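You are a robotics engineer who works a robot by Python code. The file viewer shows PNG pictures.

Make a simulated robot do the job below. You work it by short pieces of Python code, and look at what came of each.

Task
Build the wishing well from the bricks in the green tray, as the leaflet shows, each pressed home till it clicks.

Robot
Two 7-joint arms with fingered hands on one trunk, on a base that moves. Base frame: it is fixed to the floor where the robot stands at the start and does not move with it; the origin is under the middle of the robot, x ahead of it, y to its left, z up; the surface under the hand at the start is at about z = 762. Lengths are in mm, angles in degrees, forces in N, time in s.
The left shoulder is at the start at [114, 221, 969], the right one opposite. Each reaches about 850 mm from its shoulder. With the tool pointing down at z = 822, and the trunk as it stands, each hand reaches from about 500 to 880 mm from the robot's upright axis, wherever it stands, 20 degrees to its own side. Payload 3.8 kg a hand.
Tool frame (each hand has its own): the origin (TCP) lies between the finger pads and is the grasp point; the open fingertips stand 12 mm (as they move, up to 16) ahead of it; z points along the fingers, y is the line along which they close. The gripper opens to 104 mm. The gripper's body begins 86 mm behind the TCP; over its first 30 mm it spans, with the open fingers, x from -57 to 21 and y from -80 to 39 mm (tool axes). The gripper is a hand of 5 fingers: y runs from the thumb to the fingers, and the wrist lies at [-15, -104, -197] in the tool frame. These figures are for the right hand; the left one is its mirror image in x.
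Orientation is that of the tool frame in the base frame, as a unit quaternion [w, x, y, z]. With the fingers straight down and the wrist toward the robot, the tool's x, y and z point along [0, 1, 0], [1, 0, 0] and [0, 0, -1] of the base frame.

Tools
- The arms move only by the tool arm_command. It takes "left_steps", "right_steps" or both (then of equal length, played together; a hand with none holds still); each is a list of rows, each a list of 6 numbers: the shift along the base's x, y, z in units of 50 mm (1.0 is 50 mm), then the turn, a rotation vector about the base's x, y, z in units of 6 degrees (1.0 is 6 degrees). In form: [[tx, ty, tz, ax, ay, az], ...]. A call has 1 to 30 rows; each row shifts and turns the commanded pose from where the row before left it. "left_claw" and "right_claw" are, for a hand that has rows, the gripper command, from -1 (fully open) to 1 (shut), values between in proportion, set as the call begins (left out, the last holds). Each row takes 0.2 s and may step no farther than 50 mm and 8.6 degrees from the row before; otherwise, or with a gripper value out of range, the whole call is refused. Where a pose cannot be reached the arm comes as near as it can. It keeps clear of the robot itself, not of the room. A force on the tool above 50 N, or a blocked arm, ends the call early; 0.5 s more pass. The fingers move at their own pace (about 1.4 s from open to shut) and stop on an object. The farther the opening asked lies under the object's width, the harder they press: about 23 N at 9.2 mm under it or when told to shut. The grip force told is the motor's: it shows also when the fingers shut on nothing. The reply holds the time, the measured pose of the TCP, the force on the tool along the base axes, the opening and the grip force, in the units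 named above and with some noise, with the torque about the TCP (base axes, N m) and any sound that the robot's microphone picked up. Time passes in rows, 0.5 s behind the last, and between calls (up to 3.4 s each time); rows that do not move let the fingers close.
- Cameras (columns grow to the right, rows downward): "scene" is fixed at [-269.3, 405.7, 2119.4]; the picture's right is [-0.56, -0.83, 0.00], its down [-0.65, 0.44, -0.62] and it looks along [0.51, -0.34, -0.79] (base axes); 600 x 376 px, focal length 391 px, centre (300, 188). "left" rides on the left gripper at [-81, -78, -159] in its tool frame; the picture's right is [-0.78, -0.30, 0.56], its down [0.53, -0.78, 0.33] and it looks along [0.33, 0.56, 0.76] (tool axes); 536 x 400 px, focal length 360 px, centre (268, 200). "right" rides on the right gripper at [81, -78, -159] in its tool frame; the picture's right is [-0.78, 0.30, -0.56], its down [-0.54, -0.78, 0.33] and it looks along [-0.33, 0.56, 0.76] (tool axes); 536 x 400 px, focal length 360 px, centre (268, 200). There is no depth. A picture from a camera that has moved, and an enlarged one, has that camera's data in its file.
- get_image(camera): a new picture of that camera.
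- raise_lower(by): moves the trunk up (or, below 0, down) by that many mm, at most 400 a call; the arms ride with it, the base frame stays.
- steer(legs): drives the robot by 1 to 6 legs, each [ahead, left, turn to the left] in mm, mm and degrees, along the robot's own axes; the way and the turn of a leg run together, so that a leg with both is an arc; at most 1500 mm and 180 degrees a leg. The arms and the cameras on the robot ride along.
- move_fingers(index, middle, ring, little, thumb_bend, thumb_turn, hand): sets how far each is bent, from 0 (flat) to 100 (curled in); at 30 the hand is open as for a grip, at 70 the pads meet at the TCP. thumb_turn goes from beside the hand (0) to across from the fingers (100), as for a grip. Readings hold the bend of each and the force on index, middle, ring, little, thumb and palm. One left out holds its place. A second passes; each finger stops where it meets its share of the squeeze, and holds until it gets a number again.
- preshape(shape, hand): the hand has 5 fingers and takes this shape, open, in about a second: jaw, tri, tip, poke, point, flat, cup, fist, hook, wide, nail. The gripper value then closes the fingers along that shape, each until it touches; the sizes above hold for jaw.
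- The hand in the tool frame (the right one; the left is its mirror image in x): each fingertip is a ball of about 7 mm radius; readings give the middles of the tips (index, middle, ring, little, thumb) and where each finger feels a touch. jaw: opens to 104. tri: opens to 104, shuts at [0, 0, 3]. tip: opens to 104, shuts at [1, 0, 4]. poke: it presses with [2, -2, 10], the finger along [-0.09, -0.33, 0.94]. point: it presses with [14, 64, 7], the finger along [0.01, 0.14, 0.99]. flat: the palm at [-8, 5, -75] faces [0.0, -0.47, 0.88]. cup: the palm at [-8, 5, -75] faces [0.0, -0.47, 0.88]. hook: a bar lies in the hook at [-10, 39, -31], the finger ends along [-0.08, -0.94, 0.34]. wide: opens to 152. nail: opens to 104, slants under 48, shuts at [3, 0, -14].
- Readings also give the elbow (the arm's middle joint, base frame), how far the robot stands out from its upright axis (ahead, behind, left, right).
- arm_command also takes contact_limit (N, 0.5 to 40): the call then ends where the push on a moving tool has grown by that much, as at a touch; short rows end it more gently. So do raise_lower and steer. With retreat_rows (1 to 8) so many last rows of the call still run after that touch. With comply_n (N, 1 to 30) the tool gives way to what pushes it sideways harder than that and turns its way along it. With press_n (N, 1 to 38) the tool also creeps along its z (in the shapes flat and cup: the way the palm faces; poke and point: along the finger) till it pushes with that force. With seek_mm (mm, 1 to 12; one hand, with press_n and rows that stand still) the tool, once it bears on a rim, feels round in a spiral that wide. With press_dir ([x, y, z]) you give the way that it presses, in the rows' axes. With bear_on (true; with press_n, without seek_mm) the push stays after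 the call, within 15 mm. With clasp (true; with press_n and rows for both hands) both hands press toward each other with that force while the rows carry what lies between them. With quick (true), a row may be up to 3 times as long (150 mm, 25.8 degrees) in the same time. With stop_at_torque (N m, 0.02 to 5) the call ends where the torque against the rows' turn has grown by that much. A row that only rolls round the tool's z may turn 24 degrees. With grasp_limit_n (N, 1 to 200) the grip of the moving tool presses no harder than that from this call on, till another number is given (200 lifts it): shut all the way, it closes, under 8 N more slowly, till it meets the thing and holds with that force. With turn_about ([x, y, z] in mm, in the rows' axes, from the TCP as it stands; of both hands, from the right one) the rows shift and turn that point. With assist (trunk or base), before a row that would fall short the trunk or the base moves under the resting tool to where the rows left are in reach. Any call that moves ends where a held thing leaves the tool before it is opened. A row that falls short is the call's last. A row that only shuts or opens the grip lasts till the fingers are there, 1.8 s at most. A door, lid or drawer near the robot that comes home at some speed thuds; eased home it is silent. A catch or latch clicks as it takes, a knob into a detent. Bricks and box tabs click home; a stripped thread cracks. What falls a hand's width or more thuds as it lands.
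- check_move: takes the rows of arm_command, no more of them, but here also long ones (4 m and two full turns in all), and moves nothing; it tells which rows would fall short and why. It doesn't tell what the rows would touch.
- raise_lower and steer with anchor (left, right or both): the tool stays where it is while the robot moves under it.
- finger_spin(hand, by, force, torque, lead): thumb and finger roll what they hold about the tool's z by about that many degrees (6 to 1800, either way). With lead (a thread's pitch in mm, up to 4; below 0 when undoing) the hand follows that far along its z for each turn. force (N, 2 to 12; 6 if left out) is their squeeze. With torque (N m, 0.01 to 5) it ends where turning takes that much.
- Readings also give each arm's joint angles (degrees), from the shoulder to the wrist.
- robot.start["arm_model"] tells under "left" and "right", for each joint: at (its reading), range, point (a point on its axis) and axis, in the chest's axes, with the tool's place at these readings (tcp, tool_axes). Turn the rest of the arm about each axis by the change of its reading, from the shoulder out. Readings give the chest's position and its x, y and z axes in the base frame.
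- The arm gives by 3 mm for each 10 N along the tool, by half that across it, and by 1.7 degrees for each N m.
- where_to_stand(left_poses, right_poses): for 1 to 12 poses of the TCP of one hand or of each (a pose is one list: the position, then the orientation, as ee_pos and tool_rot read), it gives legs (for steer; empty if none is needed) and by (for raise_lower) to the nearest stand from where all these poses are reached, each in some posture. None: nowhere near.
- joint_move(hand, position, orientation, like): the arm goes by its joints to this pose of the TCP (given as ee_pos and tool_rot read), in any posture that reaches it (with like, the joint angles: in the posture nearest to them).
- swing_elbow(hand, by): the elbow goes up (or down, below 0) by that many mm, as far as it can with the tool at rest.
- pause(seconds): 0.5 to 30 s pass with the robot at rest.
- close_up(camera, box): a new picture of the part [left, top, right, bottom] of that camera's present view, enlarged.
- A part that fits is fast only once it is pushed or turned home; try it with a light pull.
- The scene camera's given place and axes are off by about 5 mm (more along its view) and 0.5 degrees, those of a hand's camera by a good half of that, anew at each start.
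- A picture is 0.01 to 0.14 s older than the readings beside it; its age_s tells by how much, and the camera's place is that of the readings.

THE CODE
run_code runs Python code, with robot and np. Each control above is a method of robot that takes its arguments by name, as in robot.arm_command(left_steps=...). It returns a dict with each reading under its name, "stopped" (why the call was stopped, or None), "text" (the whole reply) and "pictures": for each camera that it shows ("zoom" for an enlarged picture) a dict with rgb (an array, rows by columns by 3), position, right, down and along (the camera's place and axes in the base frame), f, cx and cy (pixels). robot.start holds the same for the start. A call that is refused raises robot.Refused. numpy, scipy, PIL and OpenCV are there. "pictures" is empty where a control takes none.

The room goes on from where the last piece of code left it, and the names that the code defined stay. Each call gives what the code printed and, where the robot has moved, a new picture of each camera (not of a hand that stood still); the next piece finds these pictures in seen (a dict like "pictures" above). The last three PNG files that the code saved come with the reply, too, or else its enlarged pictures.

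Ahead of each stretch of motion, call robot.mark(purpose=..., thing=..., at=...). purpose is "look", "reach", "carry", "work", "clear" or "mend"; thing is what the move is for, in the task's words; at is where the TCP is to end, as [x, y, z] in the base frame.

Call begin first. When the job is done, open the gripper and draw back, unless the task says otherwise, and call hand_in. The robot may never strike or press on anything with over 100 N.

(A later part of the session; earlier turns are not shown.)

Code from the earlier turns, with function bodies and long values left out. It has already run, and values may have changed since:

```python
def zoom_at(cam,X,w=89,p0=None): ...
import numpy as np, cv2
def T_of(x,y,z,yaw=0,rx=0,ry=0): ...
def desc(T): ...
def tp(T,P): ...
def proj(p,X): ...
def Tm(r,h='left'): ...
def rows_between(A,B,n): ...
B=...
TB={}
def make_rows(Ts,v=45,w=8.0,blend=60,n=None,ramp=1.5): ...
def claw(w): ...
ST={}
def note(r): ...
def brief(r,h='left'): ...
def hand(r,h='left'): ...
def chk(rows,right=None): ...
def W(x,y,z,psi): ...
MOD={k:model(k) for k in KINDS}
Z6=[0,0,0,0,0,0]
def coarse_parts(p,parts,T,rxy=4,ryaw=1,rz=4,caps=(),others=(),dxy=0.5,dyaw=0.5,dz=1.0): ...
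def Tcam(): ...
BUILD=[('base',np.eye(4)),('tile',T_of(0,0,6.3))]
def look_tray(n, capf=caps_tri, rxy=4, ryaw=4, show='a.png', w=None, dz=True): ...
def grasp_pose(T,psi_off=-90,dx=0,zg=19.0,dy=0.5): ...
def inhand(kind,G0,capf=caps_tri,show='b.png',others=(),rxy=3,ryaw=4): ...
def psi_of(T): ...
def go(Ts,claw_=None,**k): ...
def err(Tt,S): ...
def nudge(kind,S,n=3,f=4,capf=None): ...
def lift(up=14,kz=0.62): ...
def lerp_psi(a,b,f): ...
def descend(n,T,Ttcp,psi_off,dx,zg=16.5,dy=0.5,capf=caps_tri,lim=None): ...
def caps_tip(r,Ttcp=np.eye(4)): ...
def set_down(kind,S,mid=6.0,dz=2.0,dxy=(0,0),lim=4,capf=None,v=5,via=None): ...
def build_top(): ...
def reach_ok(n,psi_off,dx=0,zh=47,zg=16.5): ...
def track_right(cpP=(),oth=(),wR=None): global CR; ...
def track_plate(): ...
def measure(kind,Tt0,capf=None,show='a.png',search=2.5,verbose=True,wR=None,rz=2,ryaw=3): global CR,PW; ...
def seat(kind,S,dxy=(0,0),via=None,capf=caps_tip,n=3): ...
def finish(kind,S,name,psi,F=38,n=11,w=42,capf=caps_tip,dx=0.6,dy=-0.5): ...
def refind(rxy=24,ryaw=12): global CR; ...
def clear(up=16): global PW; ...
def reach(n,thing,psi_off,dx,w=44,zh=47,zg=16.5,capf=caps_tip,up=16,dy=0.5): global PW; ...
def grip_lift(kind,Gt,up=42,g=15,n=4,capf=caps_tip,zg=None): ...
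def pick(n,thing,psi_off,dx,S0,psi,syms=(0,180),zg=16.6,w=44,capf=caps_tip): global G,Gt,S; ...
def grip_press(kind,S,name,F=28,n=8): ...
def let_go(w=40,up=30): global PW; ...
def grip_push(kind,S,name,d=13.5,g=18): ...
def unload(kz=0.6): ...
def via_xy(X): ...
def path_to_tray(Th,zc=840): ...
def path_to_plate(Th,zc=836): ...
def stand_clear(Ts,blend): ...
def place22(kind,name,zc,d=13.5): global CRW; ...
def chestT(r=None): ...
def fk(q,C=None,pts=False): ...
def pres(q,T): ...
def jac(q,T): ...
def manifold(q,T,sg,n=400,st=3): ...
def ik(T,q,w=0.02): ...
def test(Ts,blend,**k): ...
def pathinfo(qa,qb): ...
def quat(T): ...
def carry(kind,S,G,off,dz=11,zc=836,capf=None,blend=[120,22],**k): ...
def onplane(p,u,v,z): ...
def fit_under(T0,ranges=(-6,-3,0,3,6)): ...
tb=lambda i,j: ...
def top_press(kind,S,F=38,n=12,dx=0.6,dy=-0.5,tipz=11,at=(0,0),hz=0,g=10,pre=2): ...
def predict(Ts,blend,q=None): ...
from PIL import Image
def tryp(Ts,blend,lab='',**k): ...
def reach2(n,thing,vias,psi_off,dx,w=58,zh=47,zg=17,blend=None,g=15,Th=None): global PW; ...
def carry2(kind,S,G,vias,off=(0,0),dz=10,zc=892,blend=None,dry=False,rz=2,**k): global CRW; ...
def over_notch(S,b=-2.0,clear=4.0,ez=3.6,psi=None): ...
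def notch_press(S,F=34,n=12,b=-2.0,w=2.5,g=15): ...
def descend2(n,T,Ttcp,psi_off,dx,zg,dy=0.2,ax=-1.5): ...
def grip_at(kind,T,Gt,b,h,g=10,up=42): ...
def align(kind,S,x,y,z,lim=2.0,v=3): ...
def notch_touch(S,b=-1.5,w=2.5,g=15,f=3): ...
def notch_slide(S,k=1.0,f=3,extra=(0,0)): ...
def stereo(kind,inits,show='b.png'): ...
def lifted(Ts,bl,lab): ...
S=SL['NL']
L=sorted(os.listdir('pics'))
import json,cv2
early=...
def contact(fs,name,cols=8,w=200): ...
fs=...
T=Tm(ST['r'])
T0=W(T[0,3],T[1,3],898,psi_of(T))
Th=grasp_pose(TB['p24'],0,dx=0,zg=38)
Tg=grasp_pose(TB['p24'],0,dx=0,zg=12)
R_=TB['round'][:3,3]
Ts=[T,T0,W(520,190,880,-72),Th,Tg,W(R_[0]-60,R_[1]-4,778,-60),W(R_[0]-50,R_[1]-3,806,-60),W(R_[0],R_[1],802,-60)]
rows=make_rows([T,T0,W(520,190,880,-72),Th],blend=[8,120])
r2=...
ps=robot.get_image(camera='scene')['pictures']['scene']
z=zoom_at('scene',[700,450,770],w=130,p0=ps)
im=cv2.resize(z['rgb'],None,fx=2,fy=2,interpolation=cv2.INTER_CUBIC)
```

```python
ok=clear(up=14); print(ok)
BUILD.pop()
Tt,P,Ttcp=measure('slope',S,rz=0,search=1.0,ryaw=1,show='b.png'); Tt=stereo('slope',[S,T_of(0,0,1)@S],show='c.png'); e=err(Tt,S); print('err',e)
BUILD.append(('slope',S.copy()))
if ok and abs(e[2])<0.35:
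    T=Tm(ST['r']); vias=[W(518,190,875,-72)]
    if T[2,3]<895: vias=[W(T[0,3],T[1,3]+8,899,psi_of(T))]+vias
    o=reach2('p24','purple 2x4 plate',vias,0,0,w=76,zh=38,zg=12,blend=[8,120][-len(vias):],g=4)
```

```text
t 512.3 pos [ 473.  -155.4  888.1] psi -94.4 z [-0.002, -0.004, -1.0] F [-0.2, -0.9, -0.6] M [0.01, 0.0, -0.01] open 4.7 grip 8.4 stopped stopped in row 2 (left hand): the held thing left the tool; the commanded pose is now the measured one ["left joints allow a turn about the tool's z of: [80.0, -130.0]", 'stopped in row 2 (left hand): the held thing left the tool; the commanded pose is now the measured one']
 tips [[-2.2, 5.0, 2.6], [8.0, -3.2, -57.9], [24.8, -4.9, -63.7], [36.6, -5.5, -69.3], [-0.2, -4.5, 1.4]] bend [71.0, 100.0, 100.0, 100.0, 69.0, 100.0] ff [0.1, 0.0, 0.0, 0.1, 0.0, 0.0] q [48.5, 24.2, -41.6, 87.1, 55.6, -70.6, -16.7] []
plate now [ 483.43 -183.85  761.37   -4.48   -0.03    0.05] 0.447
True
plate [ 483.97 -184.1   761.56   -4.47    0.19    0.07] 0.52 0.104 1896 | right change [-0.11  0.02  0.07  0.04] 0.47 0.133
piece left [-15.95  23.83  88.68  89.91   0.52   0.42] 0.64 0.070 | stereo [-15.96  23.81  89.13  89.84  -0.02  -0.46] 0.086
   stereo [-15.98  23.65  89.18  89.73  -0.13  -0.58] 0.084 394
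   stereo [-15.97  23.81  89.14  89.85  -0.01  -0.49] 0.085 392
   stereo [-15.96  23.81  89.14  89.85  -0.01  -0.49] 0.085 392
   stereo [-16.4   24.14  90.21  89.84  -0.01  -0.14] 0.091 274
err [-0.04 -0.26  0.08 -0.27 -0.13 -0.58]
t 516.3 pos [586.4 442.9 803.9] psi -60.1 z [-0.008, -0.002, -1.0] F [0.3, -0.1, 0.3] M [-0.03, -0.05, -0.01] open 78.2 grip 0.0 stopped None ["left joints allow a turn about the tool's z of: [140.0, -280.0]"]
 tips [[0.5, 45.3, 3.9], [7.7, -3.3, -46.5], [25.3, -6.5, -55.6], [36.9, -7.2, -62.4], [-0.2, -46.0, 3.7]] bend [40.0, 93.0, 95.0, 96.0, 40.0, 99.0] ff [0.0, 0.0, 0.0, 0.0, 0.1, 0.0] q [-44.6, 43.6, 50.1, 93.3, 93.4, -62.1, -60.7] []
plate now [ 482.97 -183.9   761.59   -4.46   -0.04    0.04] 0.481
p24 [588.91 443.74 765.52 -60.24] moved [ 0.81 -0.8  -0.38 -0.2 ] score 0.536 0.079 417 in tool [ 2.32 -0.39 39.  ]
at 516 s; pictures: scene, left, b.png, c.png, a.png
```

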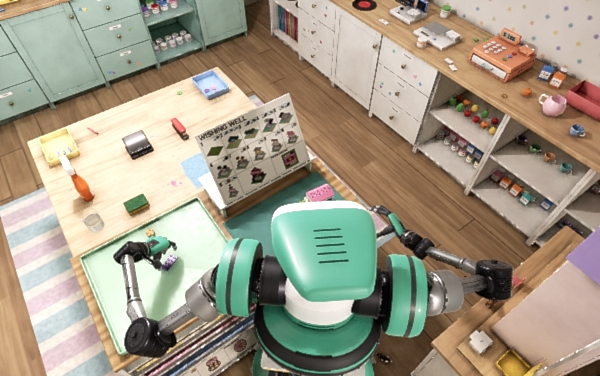

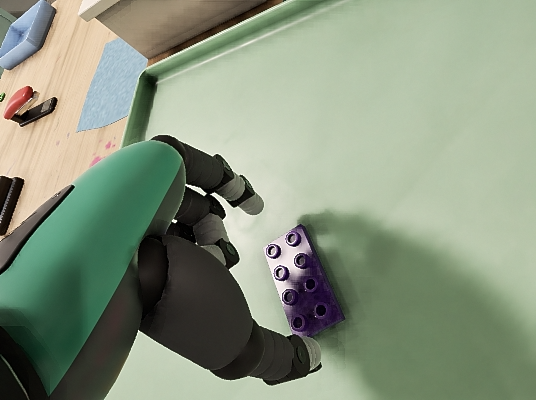

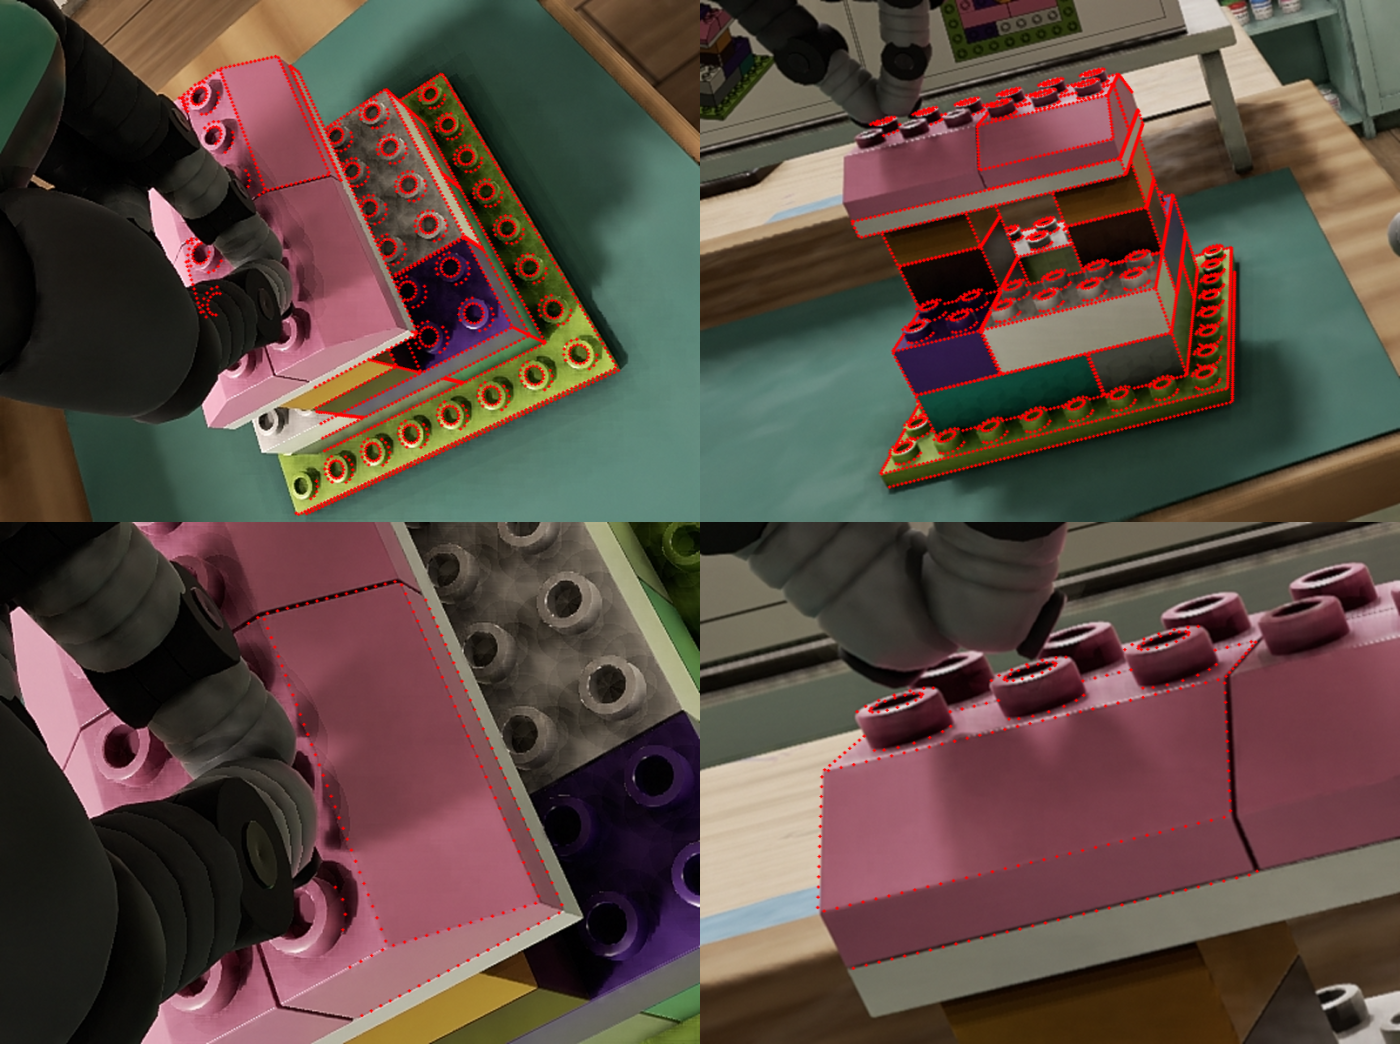

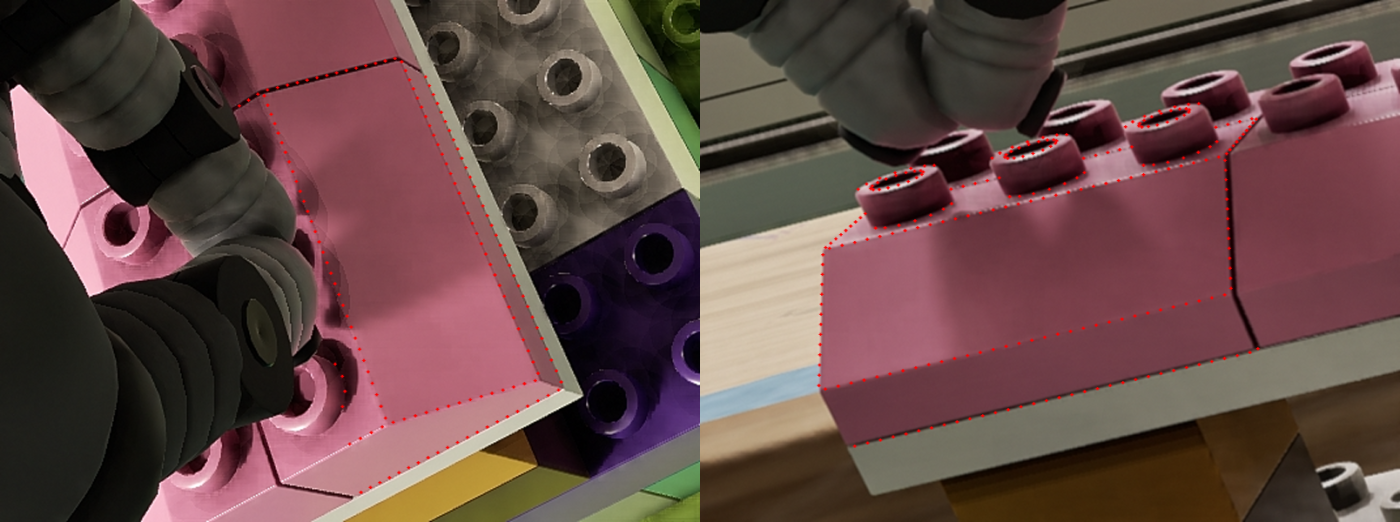

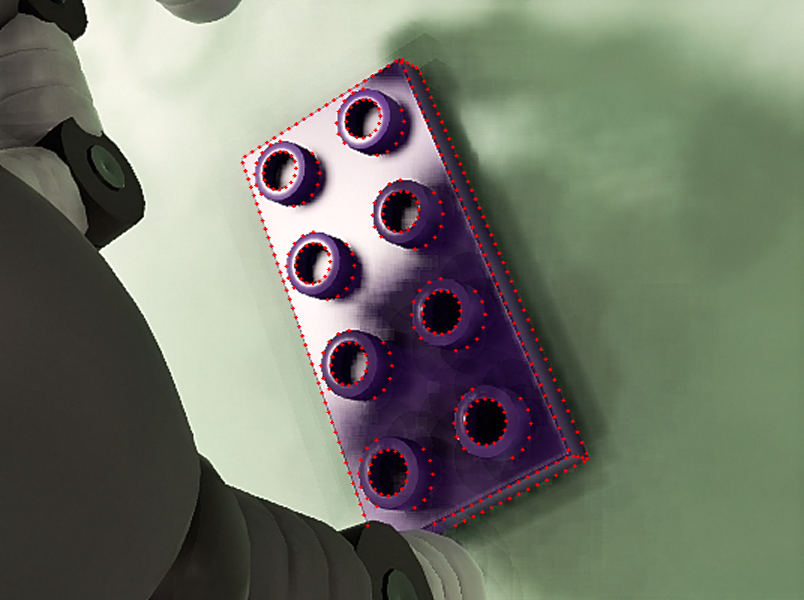

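```python
Ts_={}
for n in('round','p24'):
    k=B[n][0]; T1,s1=coarse_parts(z,[(k,np.eye(4))],T_of(0,-13,0)@TB[n],5,3,0,dxy=0.5,dyaw=1); T1,s1=coarse_parts(z,[(k,np.eye(4))],T1,1,2,0,dxy=0.2,dyaw=0.5); Ts_[n]=T1; print(n,desc(T1),s1)
REL=Ts_['round'][:3,3]-Ts_['p24'][:3,3]; print('rel scene',REL,'rel survey',TB['round'][:3,3]-TB['p24'][:3,3])
T,Ttcp,s=o; TB['p24']=T
Tg=grasp_pose(T,0,0,14.0,0.0)
r=go([Ttcp,Tg],v=13,ramp=1,contact_limit=4)
T2,Ttcp,s=look_tray('p24',caps_tip,rxy=3,ryaw=3); Gt=np.linalg.inv(Ttcp)@T2; hand(r)
print('tips in piece',tp(np.linalg.inv(Gt),np.array(r['left_fingertips'])[[0,4]]))
```

```text
round [743.31 444.91 765.9   37.48   0.     0.  ] 0.423
p24 [586.07 432.68 765.9  -60.55   0.     0.  ] 0.486
rel scene [157.24  12.23   0.  ] rel survey [156.74  12.63   0.  ]
t 517.7 pos [589.1 444.5 777.7] psi -60.1 z [-0.001, -0.002, -1.0] F [0.2, 0.1, 0.4] M [-0.04, 0.01, 0.0] open 78.2 grip 0.1 stopped None ["left joints allow a turn about the tool's z of: [130.0, -280.0]"]
p24 [588.74 443.48 765.56 -60.08] moved [-0.17 -0.27  0.03  0.17] score 0.513 0.07 401 in tool [-1.11 -0.71 13.34]
 tips [[0.5, 45.3, 3.9], [7.7, -3.3, -46.5], [25.3, -6.5, -55.6], [36.9, -7.2, -62.4], [-0.2, -46.0, 3.7]] bend [40.0, 93.0, 95.0, 96.0, 40.0, 99.0] ff [0.0, 0.0, 0.1, 0.0, 0.0, 0.0] q [-41.6, 43.4, 46.3, 89.3, 93.3, -60.2, -64.2] []
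tips in piece [[ 46.     1.62   9.5 ]
 [-45.3    0.96   9.58]]
at 518 s; pictures: scene, left, a.png
```

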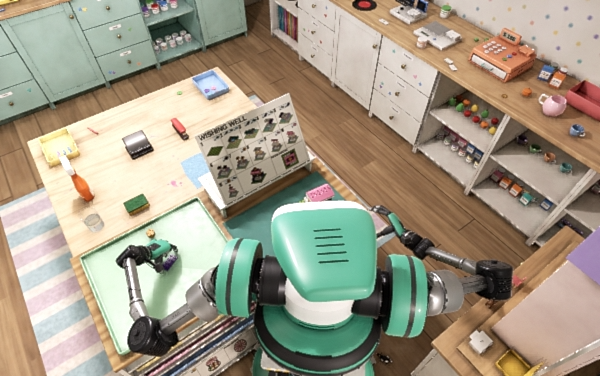

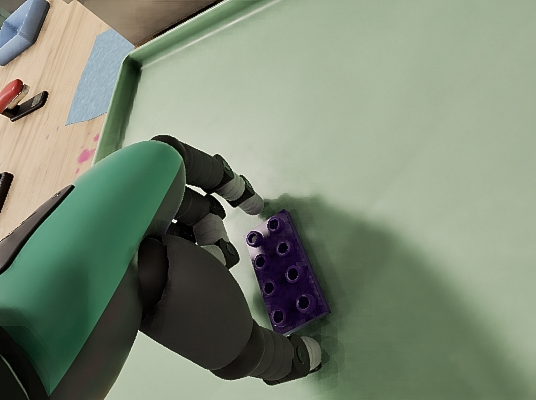

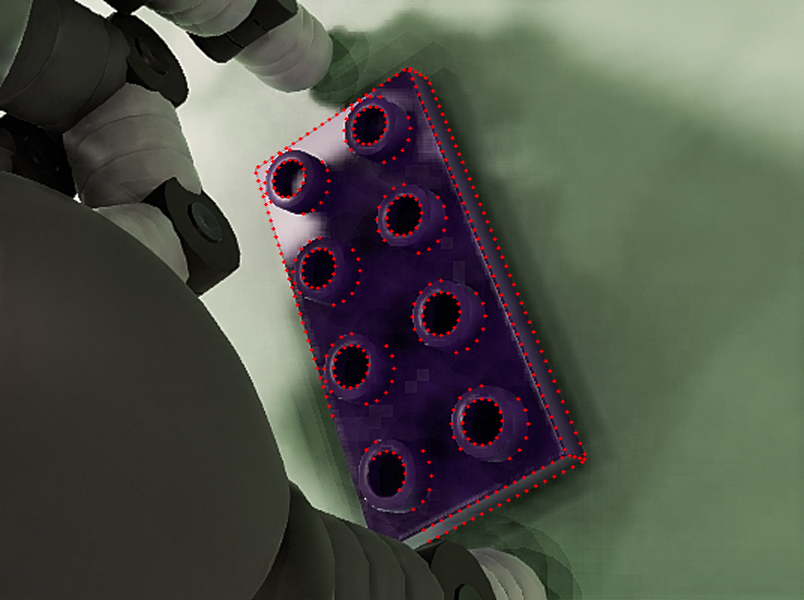

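```python
d=T2[:3,:3]@np.array([0,-1.3,-0.8])
r=note(robot.arm_command(left_steps=[[float(x) for x in d/50]+[0,0,0]]+[Z6]*5,left_claw=1,grasp_limit_n=4,press_n=1.8,press_dir=[0,0,-1])); brief(r); hand(r)
Gt=inhand('p24',Gt,capf=caps_tip); print('tips in piece',tp(np.linalg.inv(Gt),np.array(r['left_fingertips'])[[0,4]]))
```

```text
t 519.4 pos [589.2 443.6 777.2] psi -60.1 z [-0.001, -0.002, -1.0] F [0.13, 0.09, 1.8] M [0.0, 0.0, -0.01] open 60.7 grip 3.8 stopped None ["left joints allow a turn about the tool's z of: [130.0, -280.0]"]
 tips [[0.1, 36.3, 4.1], [7.5, -3.4, -53.3], [24.6, -5.9, -60.3], [35.8, -8.2, -66.4], [0.6, -36.7, 3.0]] bend [46.0, 96.0, 98.0, 99.0, 46.0, 100.0] ff [3.5, 0.2, 0.0, 0.0, 3.9, 0.0] q [-41.6, 43.2, 46.2, 89.4, 93.2, -60.1, -64.2] [('left_touch', [[-1.5, 34.5, 7.9], None, None, None, [-0.6, -34.6, 7.3]])]
in hand [  0.05  -0.41 -12.68 -89.98   0.18   0.21] score 0.506 0.072 367 [0.17 0.15 0.29 0.23 0.23 0.11]
tips in piece [[ 35.87   0.01   8.69]
 [-37.14   0.53   9.56]]
at 519 s; pictures: scene, left, b.png
```

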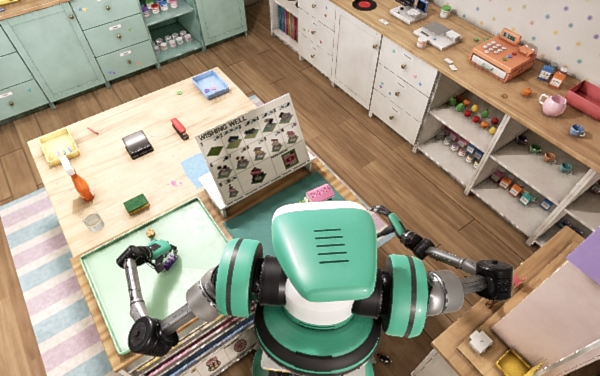

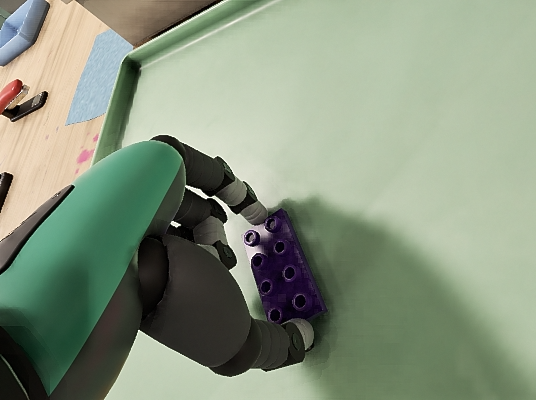

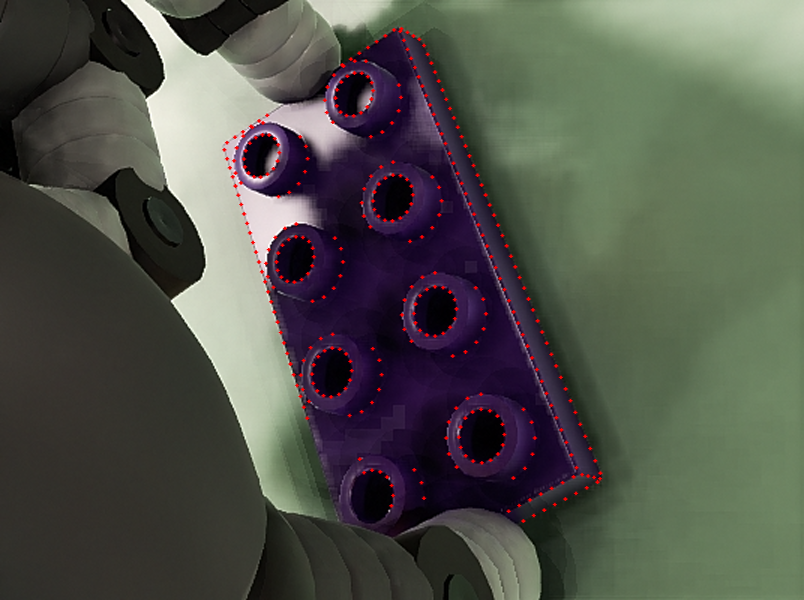

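```python
REL=np.array([157.0,12.4,0]); RND=T2[:3,3]+REL; u=REL/np.linalg.norm(REL)
Pl=Tcam()@Gt; print('plate',desc(Pl),'round',RND)
ST['dest']=[float(RND[0]),float(RND[1]),800.0]
robot.mark(purpose='carry',thing=ST['thing'],at=ST['dest'])
D=np.linalg.norm(REL)-58
rows=[[float(x) for x in u*D*f/50]+[0,0,0] for f in(.1,.25,.3,.25,.1)]
r=note(robot.arm_command(left_steps=rows+[Z6],press_n=1.8,press_dir=[0,0,-1])); brief(r); hand(r)
Gt=inhand('p24',Gt,capf=caps_tip); print('tips in piece',tp(np.linalg.inv(Gt),np.array(r['left_fingertips'])[[0,4]]))
Pl=Tcam()@Gt; print('plate',desc(Pl),'to go',RND-Pl[:3,3])
z2=zoom_at('scene',[715,440,775],w=100); Image.fromarray(z2['rgb']).resize((1200,752),Image.LANCZOS).save('a.png')
```

```text
plate [589.49 444.45 764.63 -60.02   0.03   0.38] round [745.74 455.88 765.56]
t 520.8 pos [688.7 452.9 778. ] psi -60.2 z [0.003, -0.003, -1.0] F [-0.1, 0.1, 1.8] M [-0.02, 0.01, -0.01] open 60.2 grip 4.0 stopped None ["left joints allow a turn about the tool's z of: [30.0, -200.0]"]
 tips [[0.1, 36.3, 4.1], [7.7, -2.9, -53.0], [25.6, -6.6, -61.5], [36.0, -6.9, -66.8], [0.6, -36.7, 3.0]] bend [47.0, 98.0, 100.0, 100.0, 47.0, 100.0] ff [2.9, 0.0, 0.0, 0.1, 3.1, 0.1] q [-17.1, 57.3, 29.6, 61.4, 97.7, -63.3, -72.3] [('left_touch', [[0.0, 32.4, 7.5], None, None, None, [0.2, -31.1, 6.0]])]
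in hand [ -0.73  -0.27 -13.14 -89.7    0.26   0.15] score 0.512 0.068 373 [0.16 0.14 0.28 0.22 0.22 0.1 ]
tips in piece [[ 35.99   0.62   9.2 ]
 [-37.01   1.5    9.98]]
plate [688.7  452.51 765.13 -59.85   0.14   0.06] to go [57.04  3.37  0.42]
at 521 s; pictures: scene, left, b.png, a.png
```

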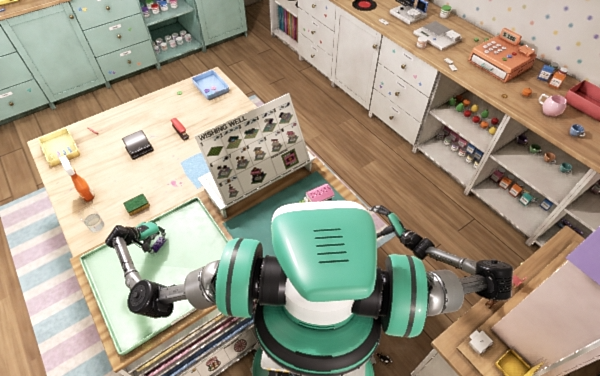

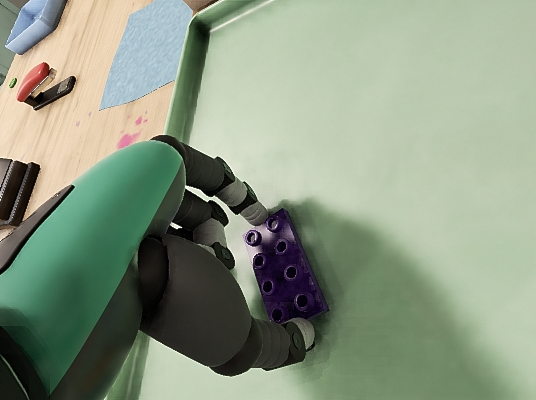

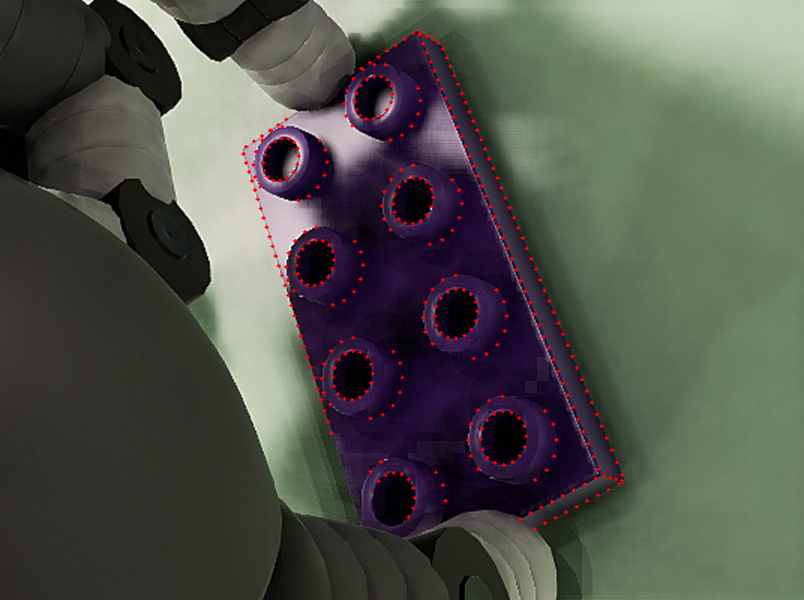

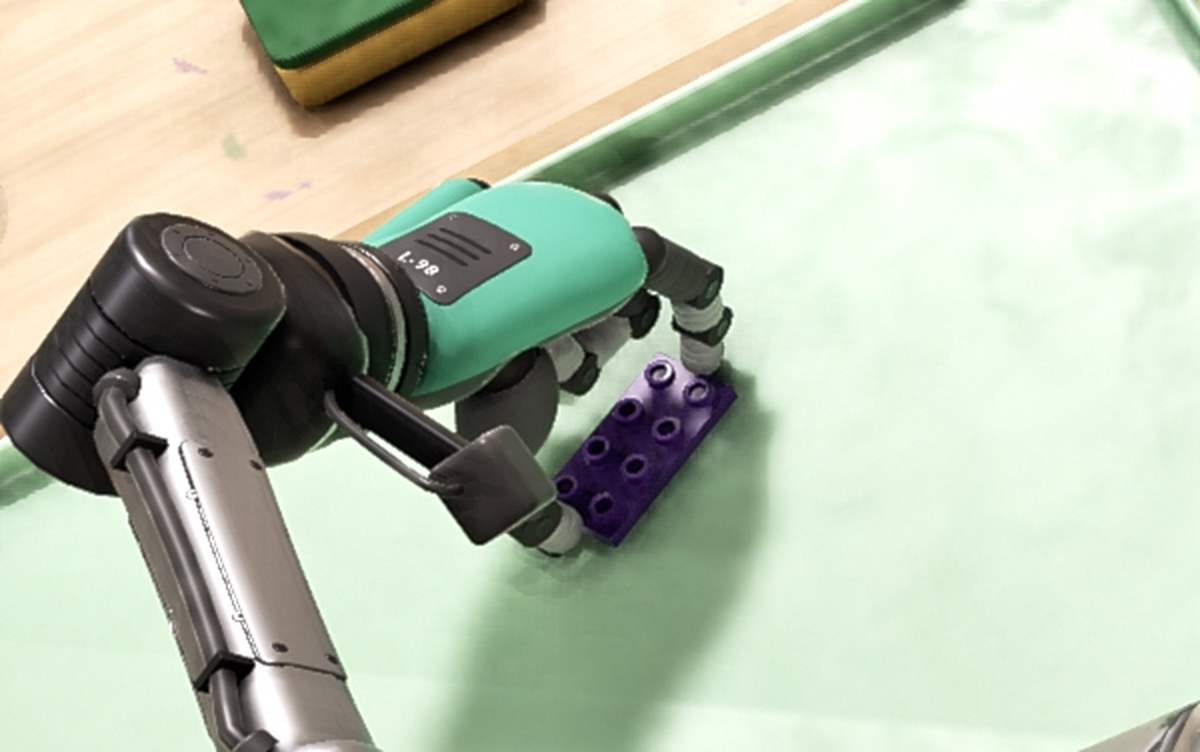

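```python
r=note(robot.arm_command(left_steps=[Z6]*4,left_claw=1,grasp_limit_n=3,press_n=4,press_dir=[0,0,-1])); brief(r); hand(r)
Gt=inhand('p24',Gt,capf=caps_tip); print('tips in piece',tp(np.linalg.inv(Gt),np.array(r['left_fingertips'])[[0,4]]))
Pl=Tcam()@Gt; print('plate',desc(Pl),'to go',RND-Pl[:3,3])
```

```text
t 521.9 pos [688.4 452.6 777.6] psi -60.2 z [0.01, 0.001, -1.0] F [-0.76, -0.02, 3.4] M [0.04, 0.04, -0.02] open 60.4 grip 3.0 stopped None ["left joints allow a turn about the tool's z of: [30.0, -200.0]"]
 tips [[0.1, 36.3, 4.1], [7.7, -2.9, -53.0], [24.4, -5.6, -59.9], [36.0, -6.9, -66.8], [0.6, -36.7, 3.0]] bend [46.0, 97.0, 99.0, 100.0, 46.0, 100.0] ff [2.4, 0.1, 0.0, 0.0, 4.2, 0.0] q [-17.3, 57.2, 29.6, 61.7, 97.5, -63.0, -72.2] [('left_touch', [[-0.2, 32.3, 6.0], None, None, None, [-1.0, -34.0, 7.2]])]
in hand [ -0.51  -0.16 -12.79 -89.69   0.18   0.53] score 0.525 0.068 367 [0.16 0.14 0.28 0.22 0.22 0.1 ]
tips in piece [[ 36.11   0.33   8.81]
 [-36.89   1.22   9.69]]
plate [687.88 450.56 763.87 -59.89  -0.07   0.2 ] to go [57.86  5.32  1.69]
at 522 s; pictures: scene, b.png
```

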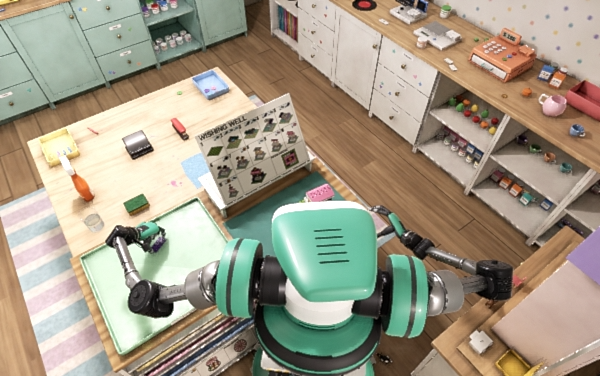

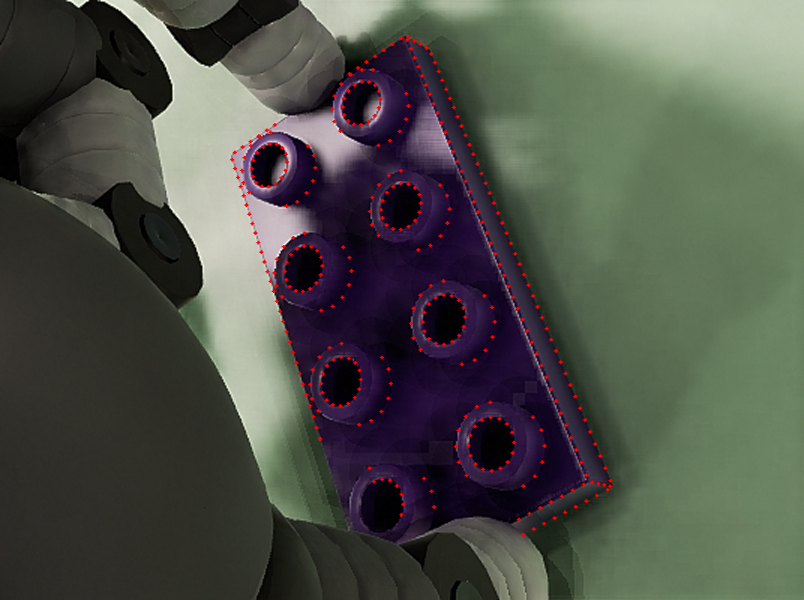

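```python
dd=np.array([57.4,4.3,0]); ez=np.array([0,0,1.])
steps=[dd*0+ez*23,dd*0.24+ez*11,dd*0.64,dd*0.12-ez*9.5]
r=note(robot.arm_command(left_steps=[[float(x) for x in s_/50]+[0,0,0] for s_ in steps])); brief(r); hand(r)
Gt2=inhand('p24',Gt,capf=caps_tip); print('tips in piece',tp(np.linalg.inv(Gt2),np.array(r['left_fingertips'])[[0,4]]))
Pl=Tcam()@Gt2; print('plate',desc(Pl),'to go',RND-Pl[:3,3])
z2=zoom_at('scene',[735,440,785],w=100); Image.fromarray(z2['rgb']).resize((1200,752),Image.LANCZOS).save('a.png')
```

```text
t 522.9 pos [691.9 451.7 802.2] psi -60.2 z [0.007, -0.002, -1.0] F [0.9, 0.4, 0.2] M [0.01, -0.05, 0.01] open 40.5 grip 0.0 stopped stopped in row 3 (left hand): the held thing left the tool; the commanded pose is now the measured one ["left joints allow a turn about the tool's z of: [40.0, -210.0]", 'stopped in row 3 (left hand): the held thing left the tool; the commanded pose is now the measured one']
 tips [[-0.1, 26.6, 3.7], [7.9, -3.5, -47.7], [25.1, -6.8, -55.4], [36.8, -7.9, -62.2], [0.3, -29.1, 4.1]] bend [54.0, 93.0, 95.0, 96.0, 53.0, 100.0] ff [0.0, 0.0, 0.1, 0.0, 0.0, 0.0] q [-19.4, 58.3, 32.8, 64.2, 97.2, -64.6, -69.6] []
in hand [  2.02  -3.33 -14.52 -85.77   1.88   2.65] score 0.078 0.103 137 [0.52 0.37 0.74 0.56 0.95 0.44]
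tips in piece [[ 22.65  -4.32  11.47]
 [-32.82   0.25   9.26]]
plate [694.51 449.73 786.16 -55.9    0.29   2.84] to go [ 51.23   6.14 -20.61]
at 524 s; pictures: scene, left, b.png, a.png
```

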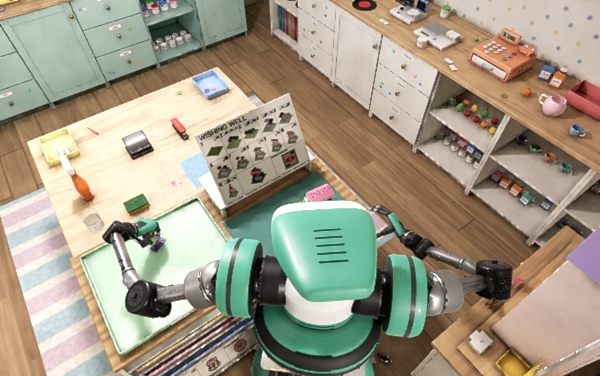

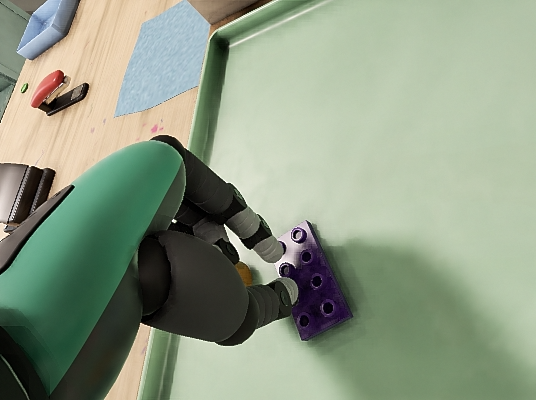

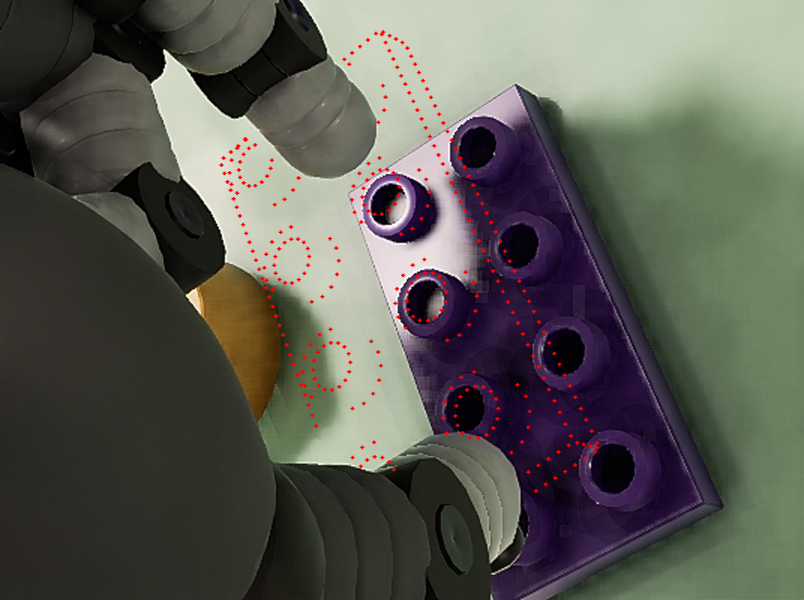

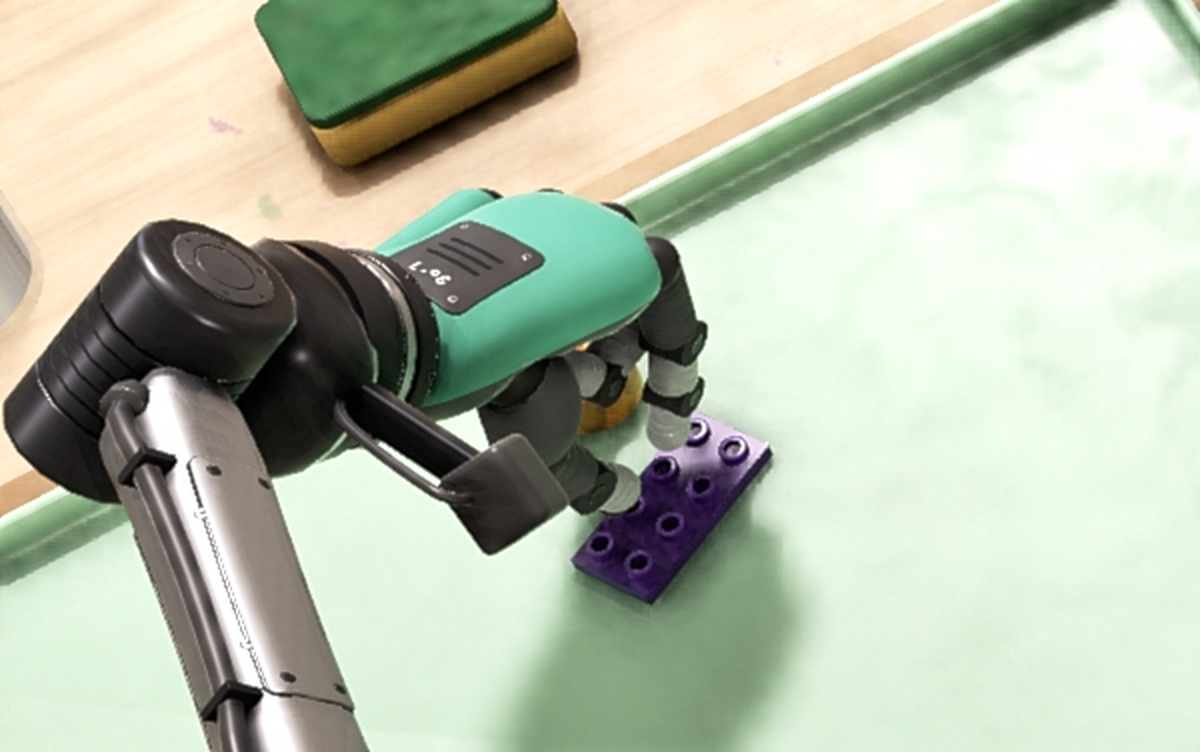

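```python
r=note(robot.pause(seconds=0.5)) if False else ST['r']
ST['r']=dict(r); ST['r']['left_fingertips']=[[-3,3,4],[8,-3,-55],[25,-5,-62],[36,-6,-67],[1,-6,2]]
TB['p24']=T_of(686,449,765.3,-60)
T,Ttcp,s=look_tray('p24',caps_tip,rxy=9,ryaw=8,w=200); TB['p24']=T
TB['round']=T_of(RND[0],RND[1],765.4,37.0)
ST['r']=r
T0=Tm(r); Th=grasp_pose(TB['round'],0,dx=0,zg=47); Tv=W(T0[0,3]+12,T0[1,3],812,psi_of(T0)+14)
tryp([T0,Tv,Th,grasp_pose(TB['round'],0,dx=0,zg=17)],[8,1],'round'); print(predict([T0,Tv,Th],[8]))
z=robot.close_up(camera='scene',box=[215,140,290,205])['pictures']['zoom']; Image.fromarray(z['rgb']).save('c.png')
Image.open('pics/007_zoom.png').resize((1072,800),Image.LANCZOS).save('b.png')
```

```text
p24 [686.95 451.95 765.24 -59.73] moved [ 0.95  2.95 -0.06  0.27] score 0.471 0.077 318 in tool [-3.55 -2.31 35.4 ]
round 15 stand 154 every row is in reach
(array([ -6.08,  52.13,  21.78,  81.17,  20.1 , -71.59,  62.42]), np.float64(0.005965620768642028), np.float64(58.42659811911699))
at 524 s; pictures: scene, a.png, c.png, b.png
```

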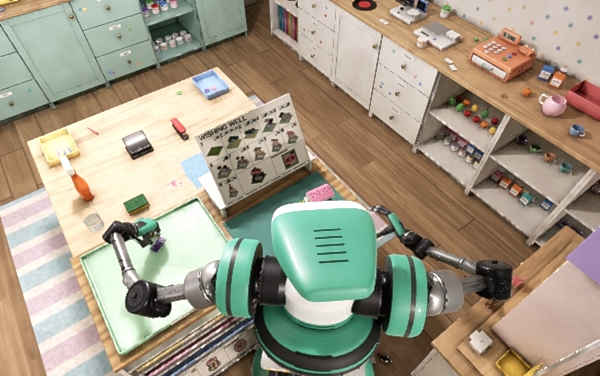

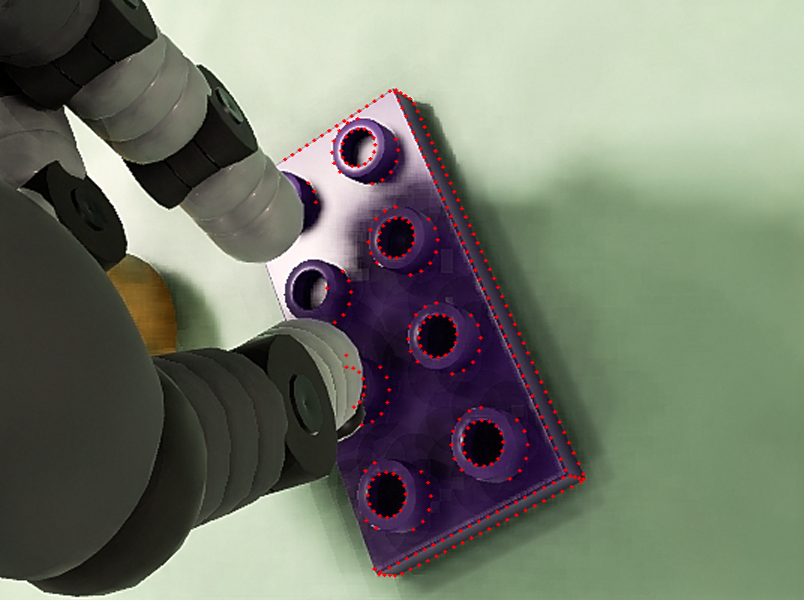

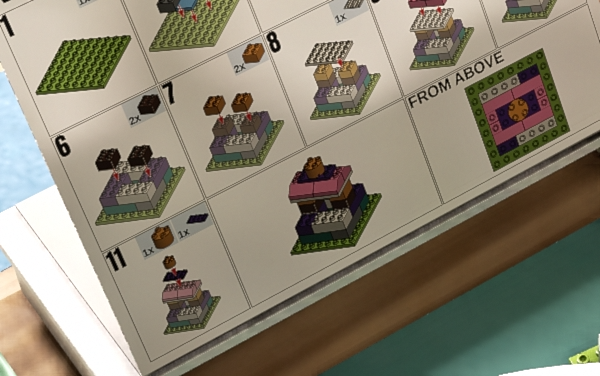

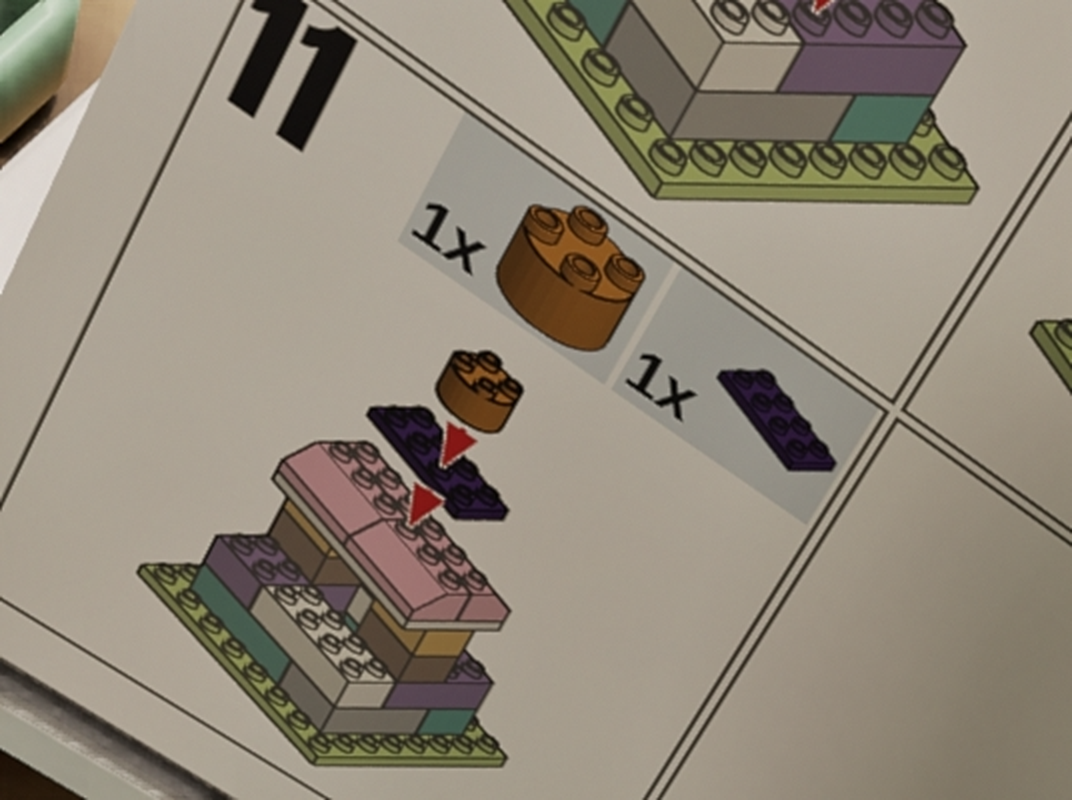

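```python
ST['thing']='orange round brick'
Th=grasp_pose(TB['round'],11,dx=0,zg=46,dy=0.2); Tg=grasp_pose(TB['round'],11,dx=0,zg=17.5,dy=0.2)
robot.mark(purpose='reach',thing=ST['thing'],at=[float(x) for x in Tg[:3,3]])
Tv=W(T0[0,3]+12,T0[1,3],811,psi_of(T0)+22)
r=go([T0,Tv,Th],claw_=claw(42),blend=[8],grasp_limit_n=15); hand(r)
o=look_tray('round',caps_tip,rxy=5,ryaw=5,w=130)
```

```text
t 527.4 pos [744.7 455.9 809.2] psi 48.2 z [-0.001, -0.002, -1.0] F [0.3, 0.4, 0.0] M [0.0, -0.01, -0.03] open 41.5 grip 0.2 stopped None ["left joints allow a turn about the tool's z of: [110.0, -60.0]"]
 tips [[0.3, 28.8, 4.6], [8.0, -3.7, -47.3], [25.1, -6.8, -55.4], [36.8, -7.9, -62.2], [-0.6, -28.6, 2.9]] bend [54.0, 93.0, 95.0, 96.0, 55.0, 100.0] ff [0.1, 0.0, 0.1, 0.1, 0.0, 0.1] q [-2.3, 56.0, 14.1, 78.5, 20.3, -77.0, 76.3] []
round [745.55 457.83 764.29  36.36] moved [-0.2   1.96 -1.11 -0.64] score 0.581 0.06 194 in tool [ 0.79  1.73 44.34]
at 527 s; pictures: scene, left, a.png
```

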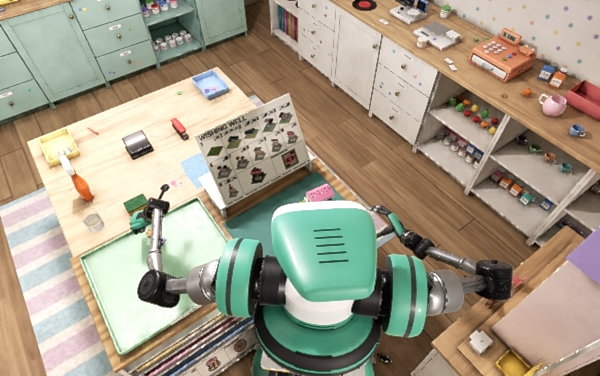

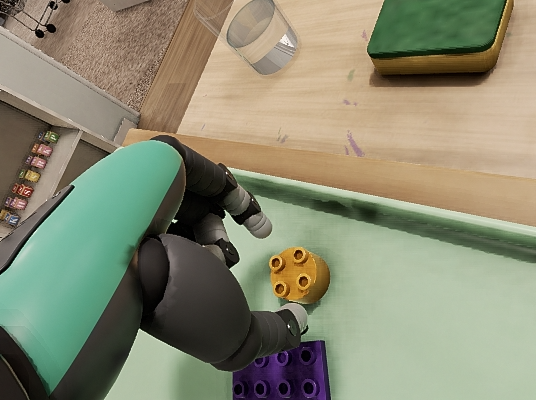

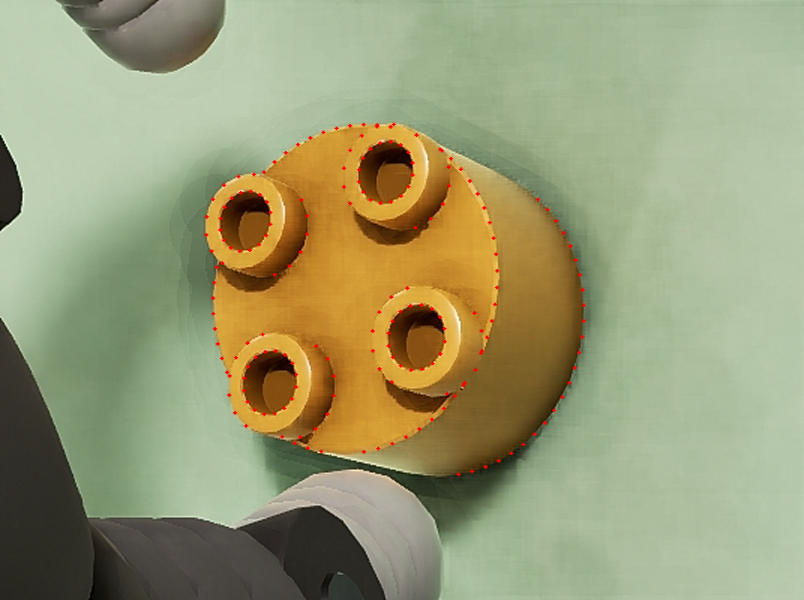

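```python
T,Ttcp,s=o
Tg=grasp_pose(T,11.8,0,17.3,0.0); TB['round']=T
r=go([Ttcp,Tg],v=13,ramp=1)
T,Ttcp,s=look_tray('round',caps_tip,rxy=3,ryaw=3,w=130); Gt=np.linalg.inv(Ttcp)@T
Tp,_,sp=look_tray('p24',caps_tip,rxy=4,ryaw=3,w=200,show='c.png')
if s>0.4 and np.hypot(*Gt[:2,3])<3 and 15<Gt[2,3]<20.5 and abs(r['left_ft_force'][2])<3:
    d=Ttcp[:3,:3]@(Gt[:3,3]-[-0.2,0,17.3]); print('corr',d)
    r=note(robot.arm_command(left_steps=[[float(x) for x in d/50]+[0,0,0]]+[Z6]*3,left_claw=1,grasp_limit_n=15)); brief(r); hand(r)
    ST['dest']=[float(x) for x in TB['p24'][:3,3]+[0,0,6.35+17]]
    robot.mark(purpose='carry',thing=ST['thing'],at=ST['dest'])
    G=inhand('round',T_of(-0.2,0,0)@T_of(*(-Gt[:3,3]+[0,0,17]))@Gt,capf=caps_tip,rxy=3)
```

```text
t 528.7 pos [745.8 458.  782.8] psi 48.2 z [0.001, 0.004, -1.0] F [0.2, -0.2, -0.3] M [0.02, 0.01, 0.03] open 41.5 grip 0.0 stopped None ["left joints allow a turn about the tool's z of: [110.0, -60.0]"]
round [746.44 457.49 763.7   36.44] moved [ 0.9  -0.34 -0.59  0.07] score 0.56 0.058 184 in tool [ 0.75 -1.31 17.64]
p24 [688.42 451.3  764.37 -59.12] moved [ 1.47 -0.64 -0.87  0.6 ] score 0.637 0.055 33 in tool [ 39.81 -44.66  16.97]
corr [-1.58 -0.34 -0.34]
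t 530.0 pos [746.7 456.8 783. ] psi 48.2 z [0.001, 0.004, -1.0] F [-0.12, 0.14, -0.22] M [-0.03, 0.0, 0.0] open 28.4 grip 14.9 stopped None ["left joints allow a turn about the tool's z of: [110.0, -60.0]"]
 tips [[-1.1, 20.2, 3.5], [7.9, -2.5, -50.4], [25.1, -6.4, -59.0], [35.7, -7.8, -64.8], [0.4, -20.8, 2.0]] bend [60.0, 95.0, 97.0, 99.0, 58.0, 100.0] ff [12.4, 0.0, 0.0, 0.1, 12.4, 0.0] q [-0.5, 54.1, 11.1, 74.9, 18.1, -73.6, 76.9] [('left_touch', [[-1.5, 15.2, 3.6], None, None, None, [-0.3, -16.3, 3.4]])]
in hand [  -0.63    1.18  -16.03 -103.67    1.27    0.38] score 0.571 0.063 184 [0.21 0.25 0.34 0.27 0.36 0.24]
at 530 s; pictures: scene, left, a.png, c.png, b.png
```

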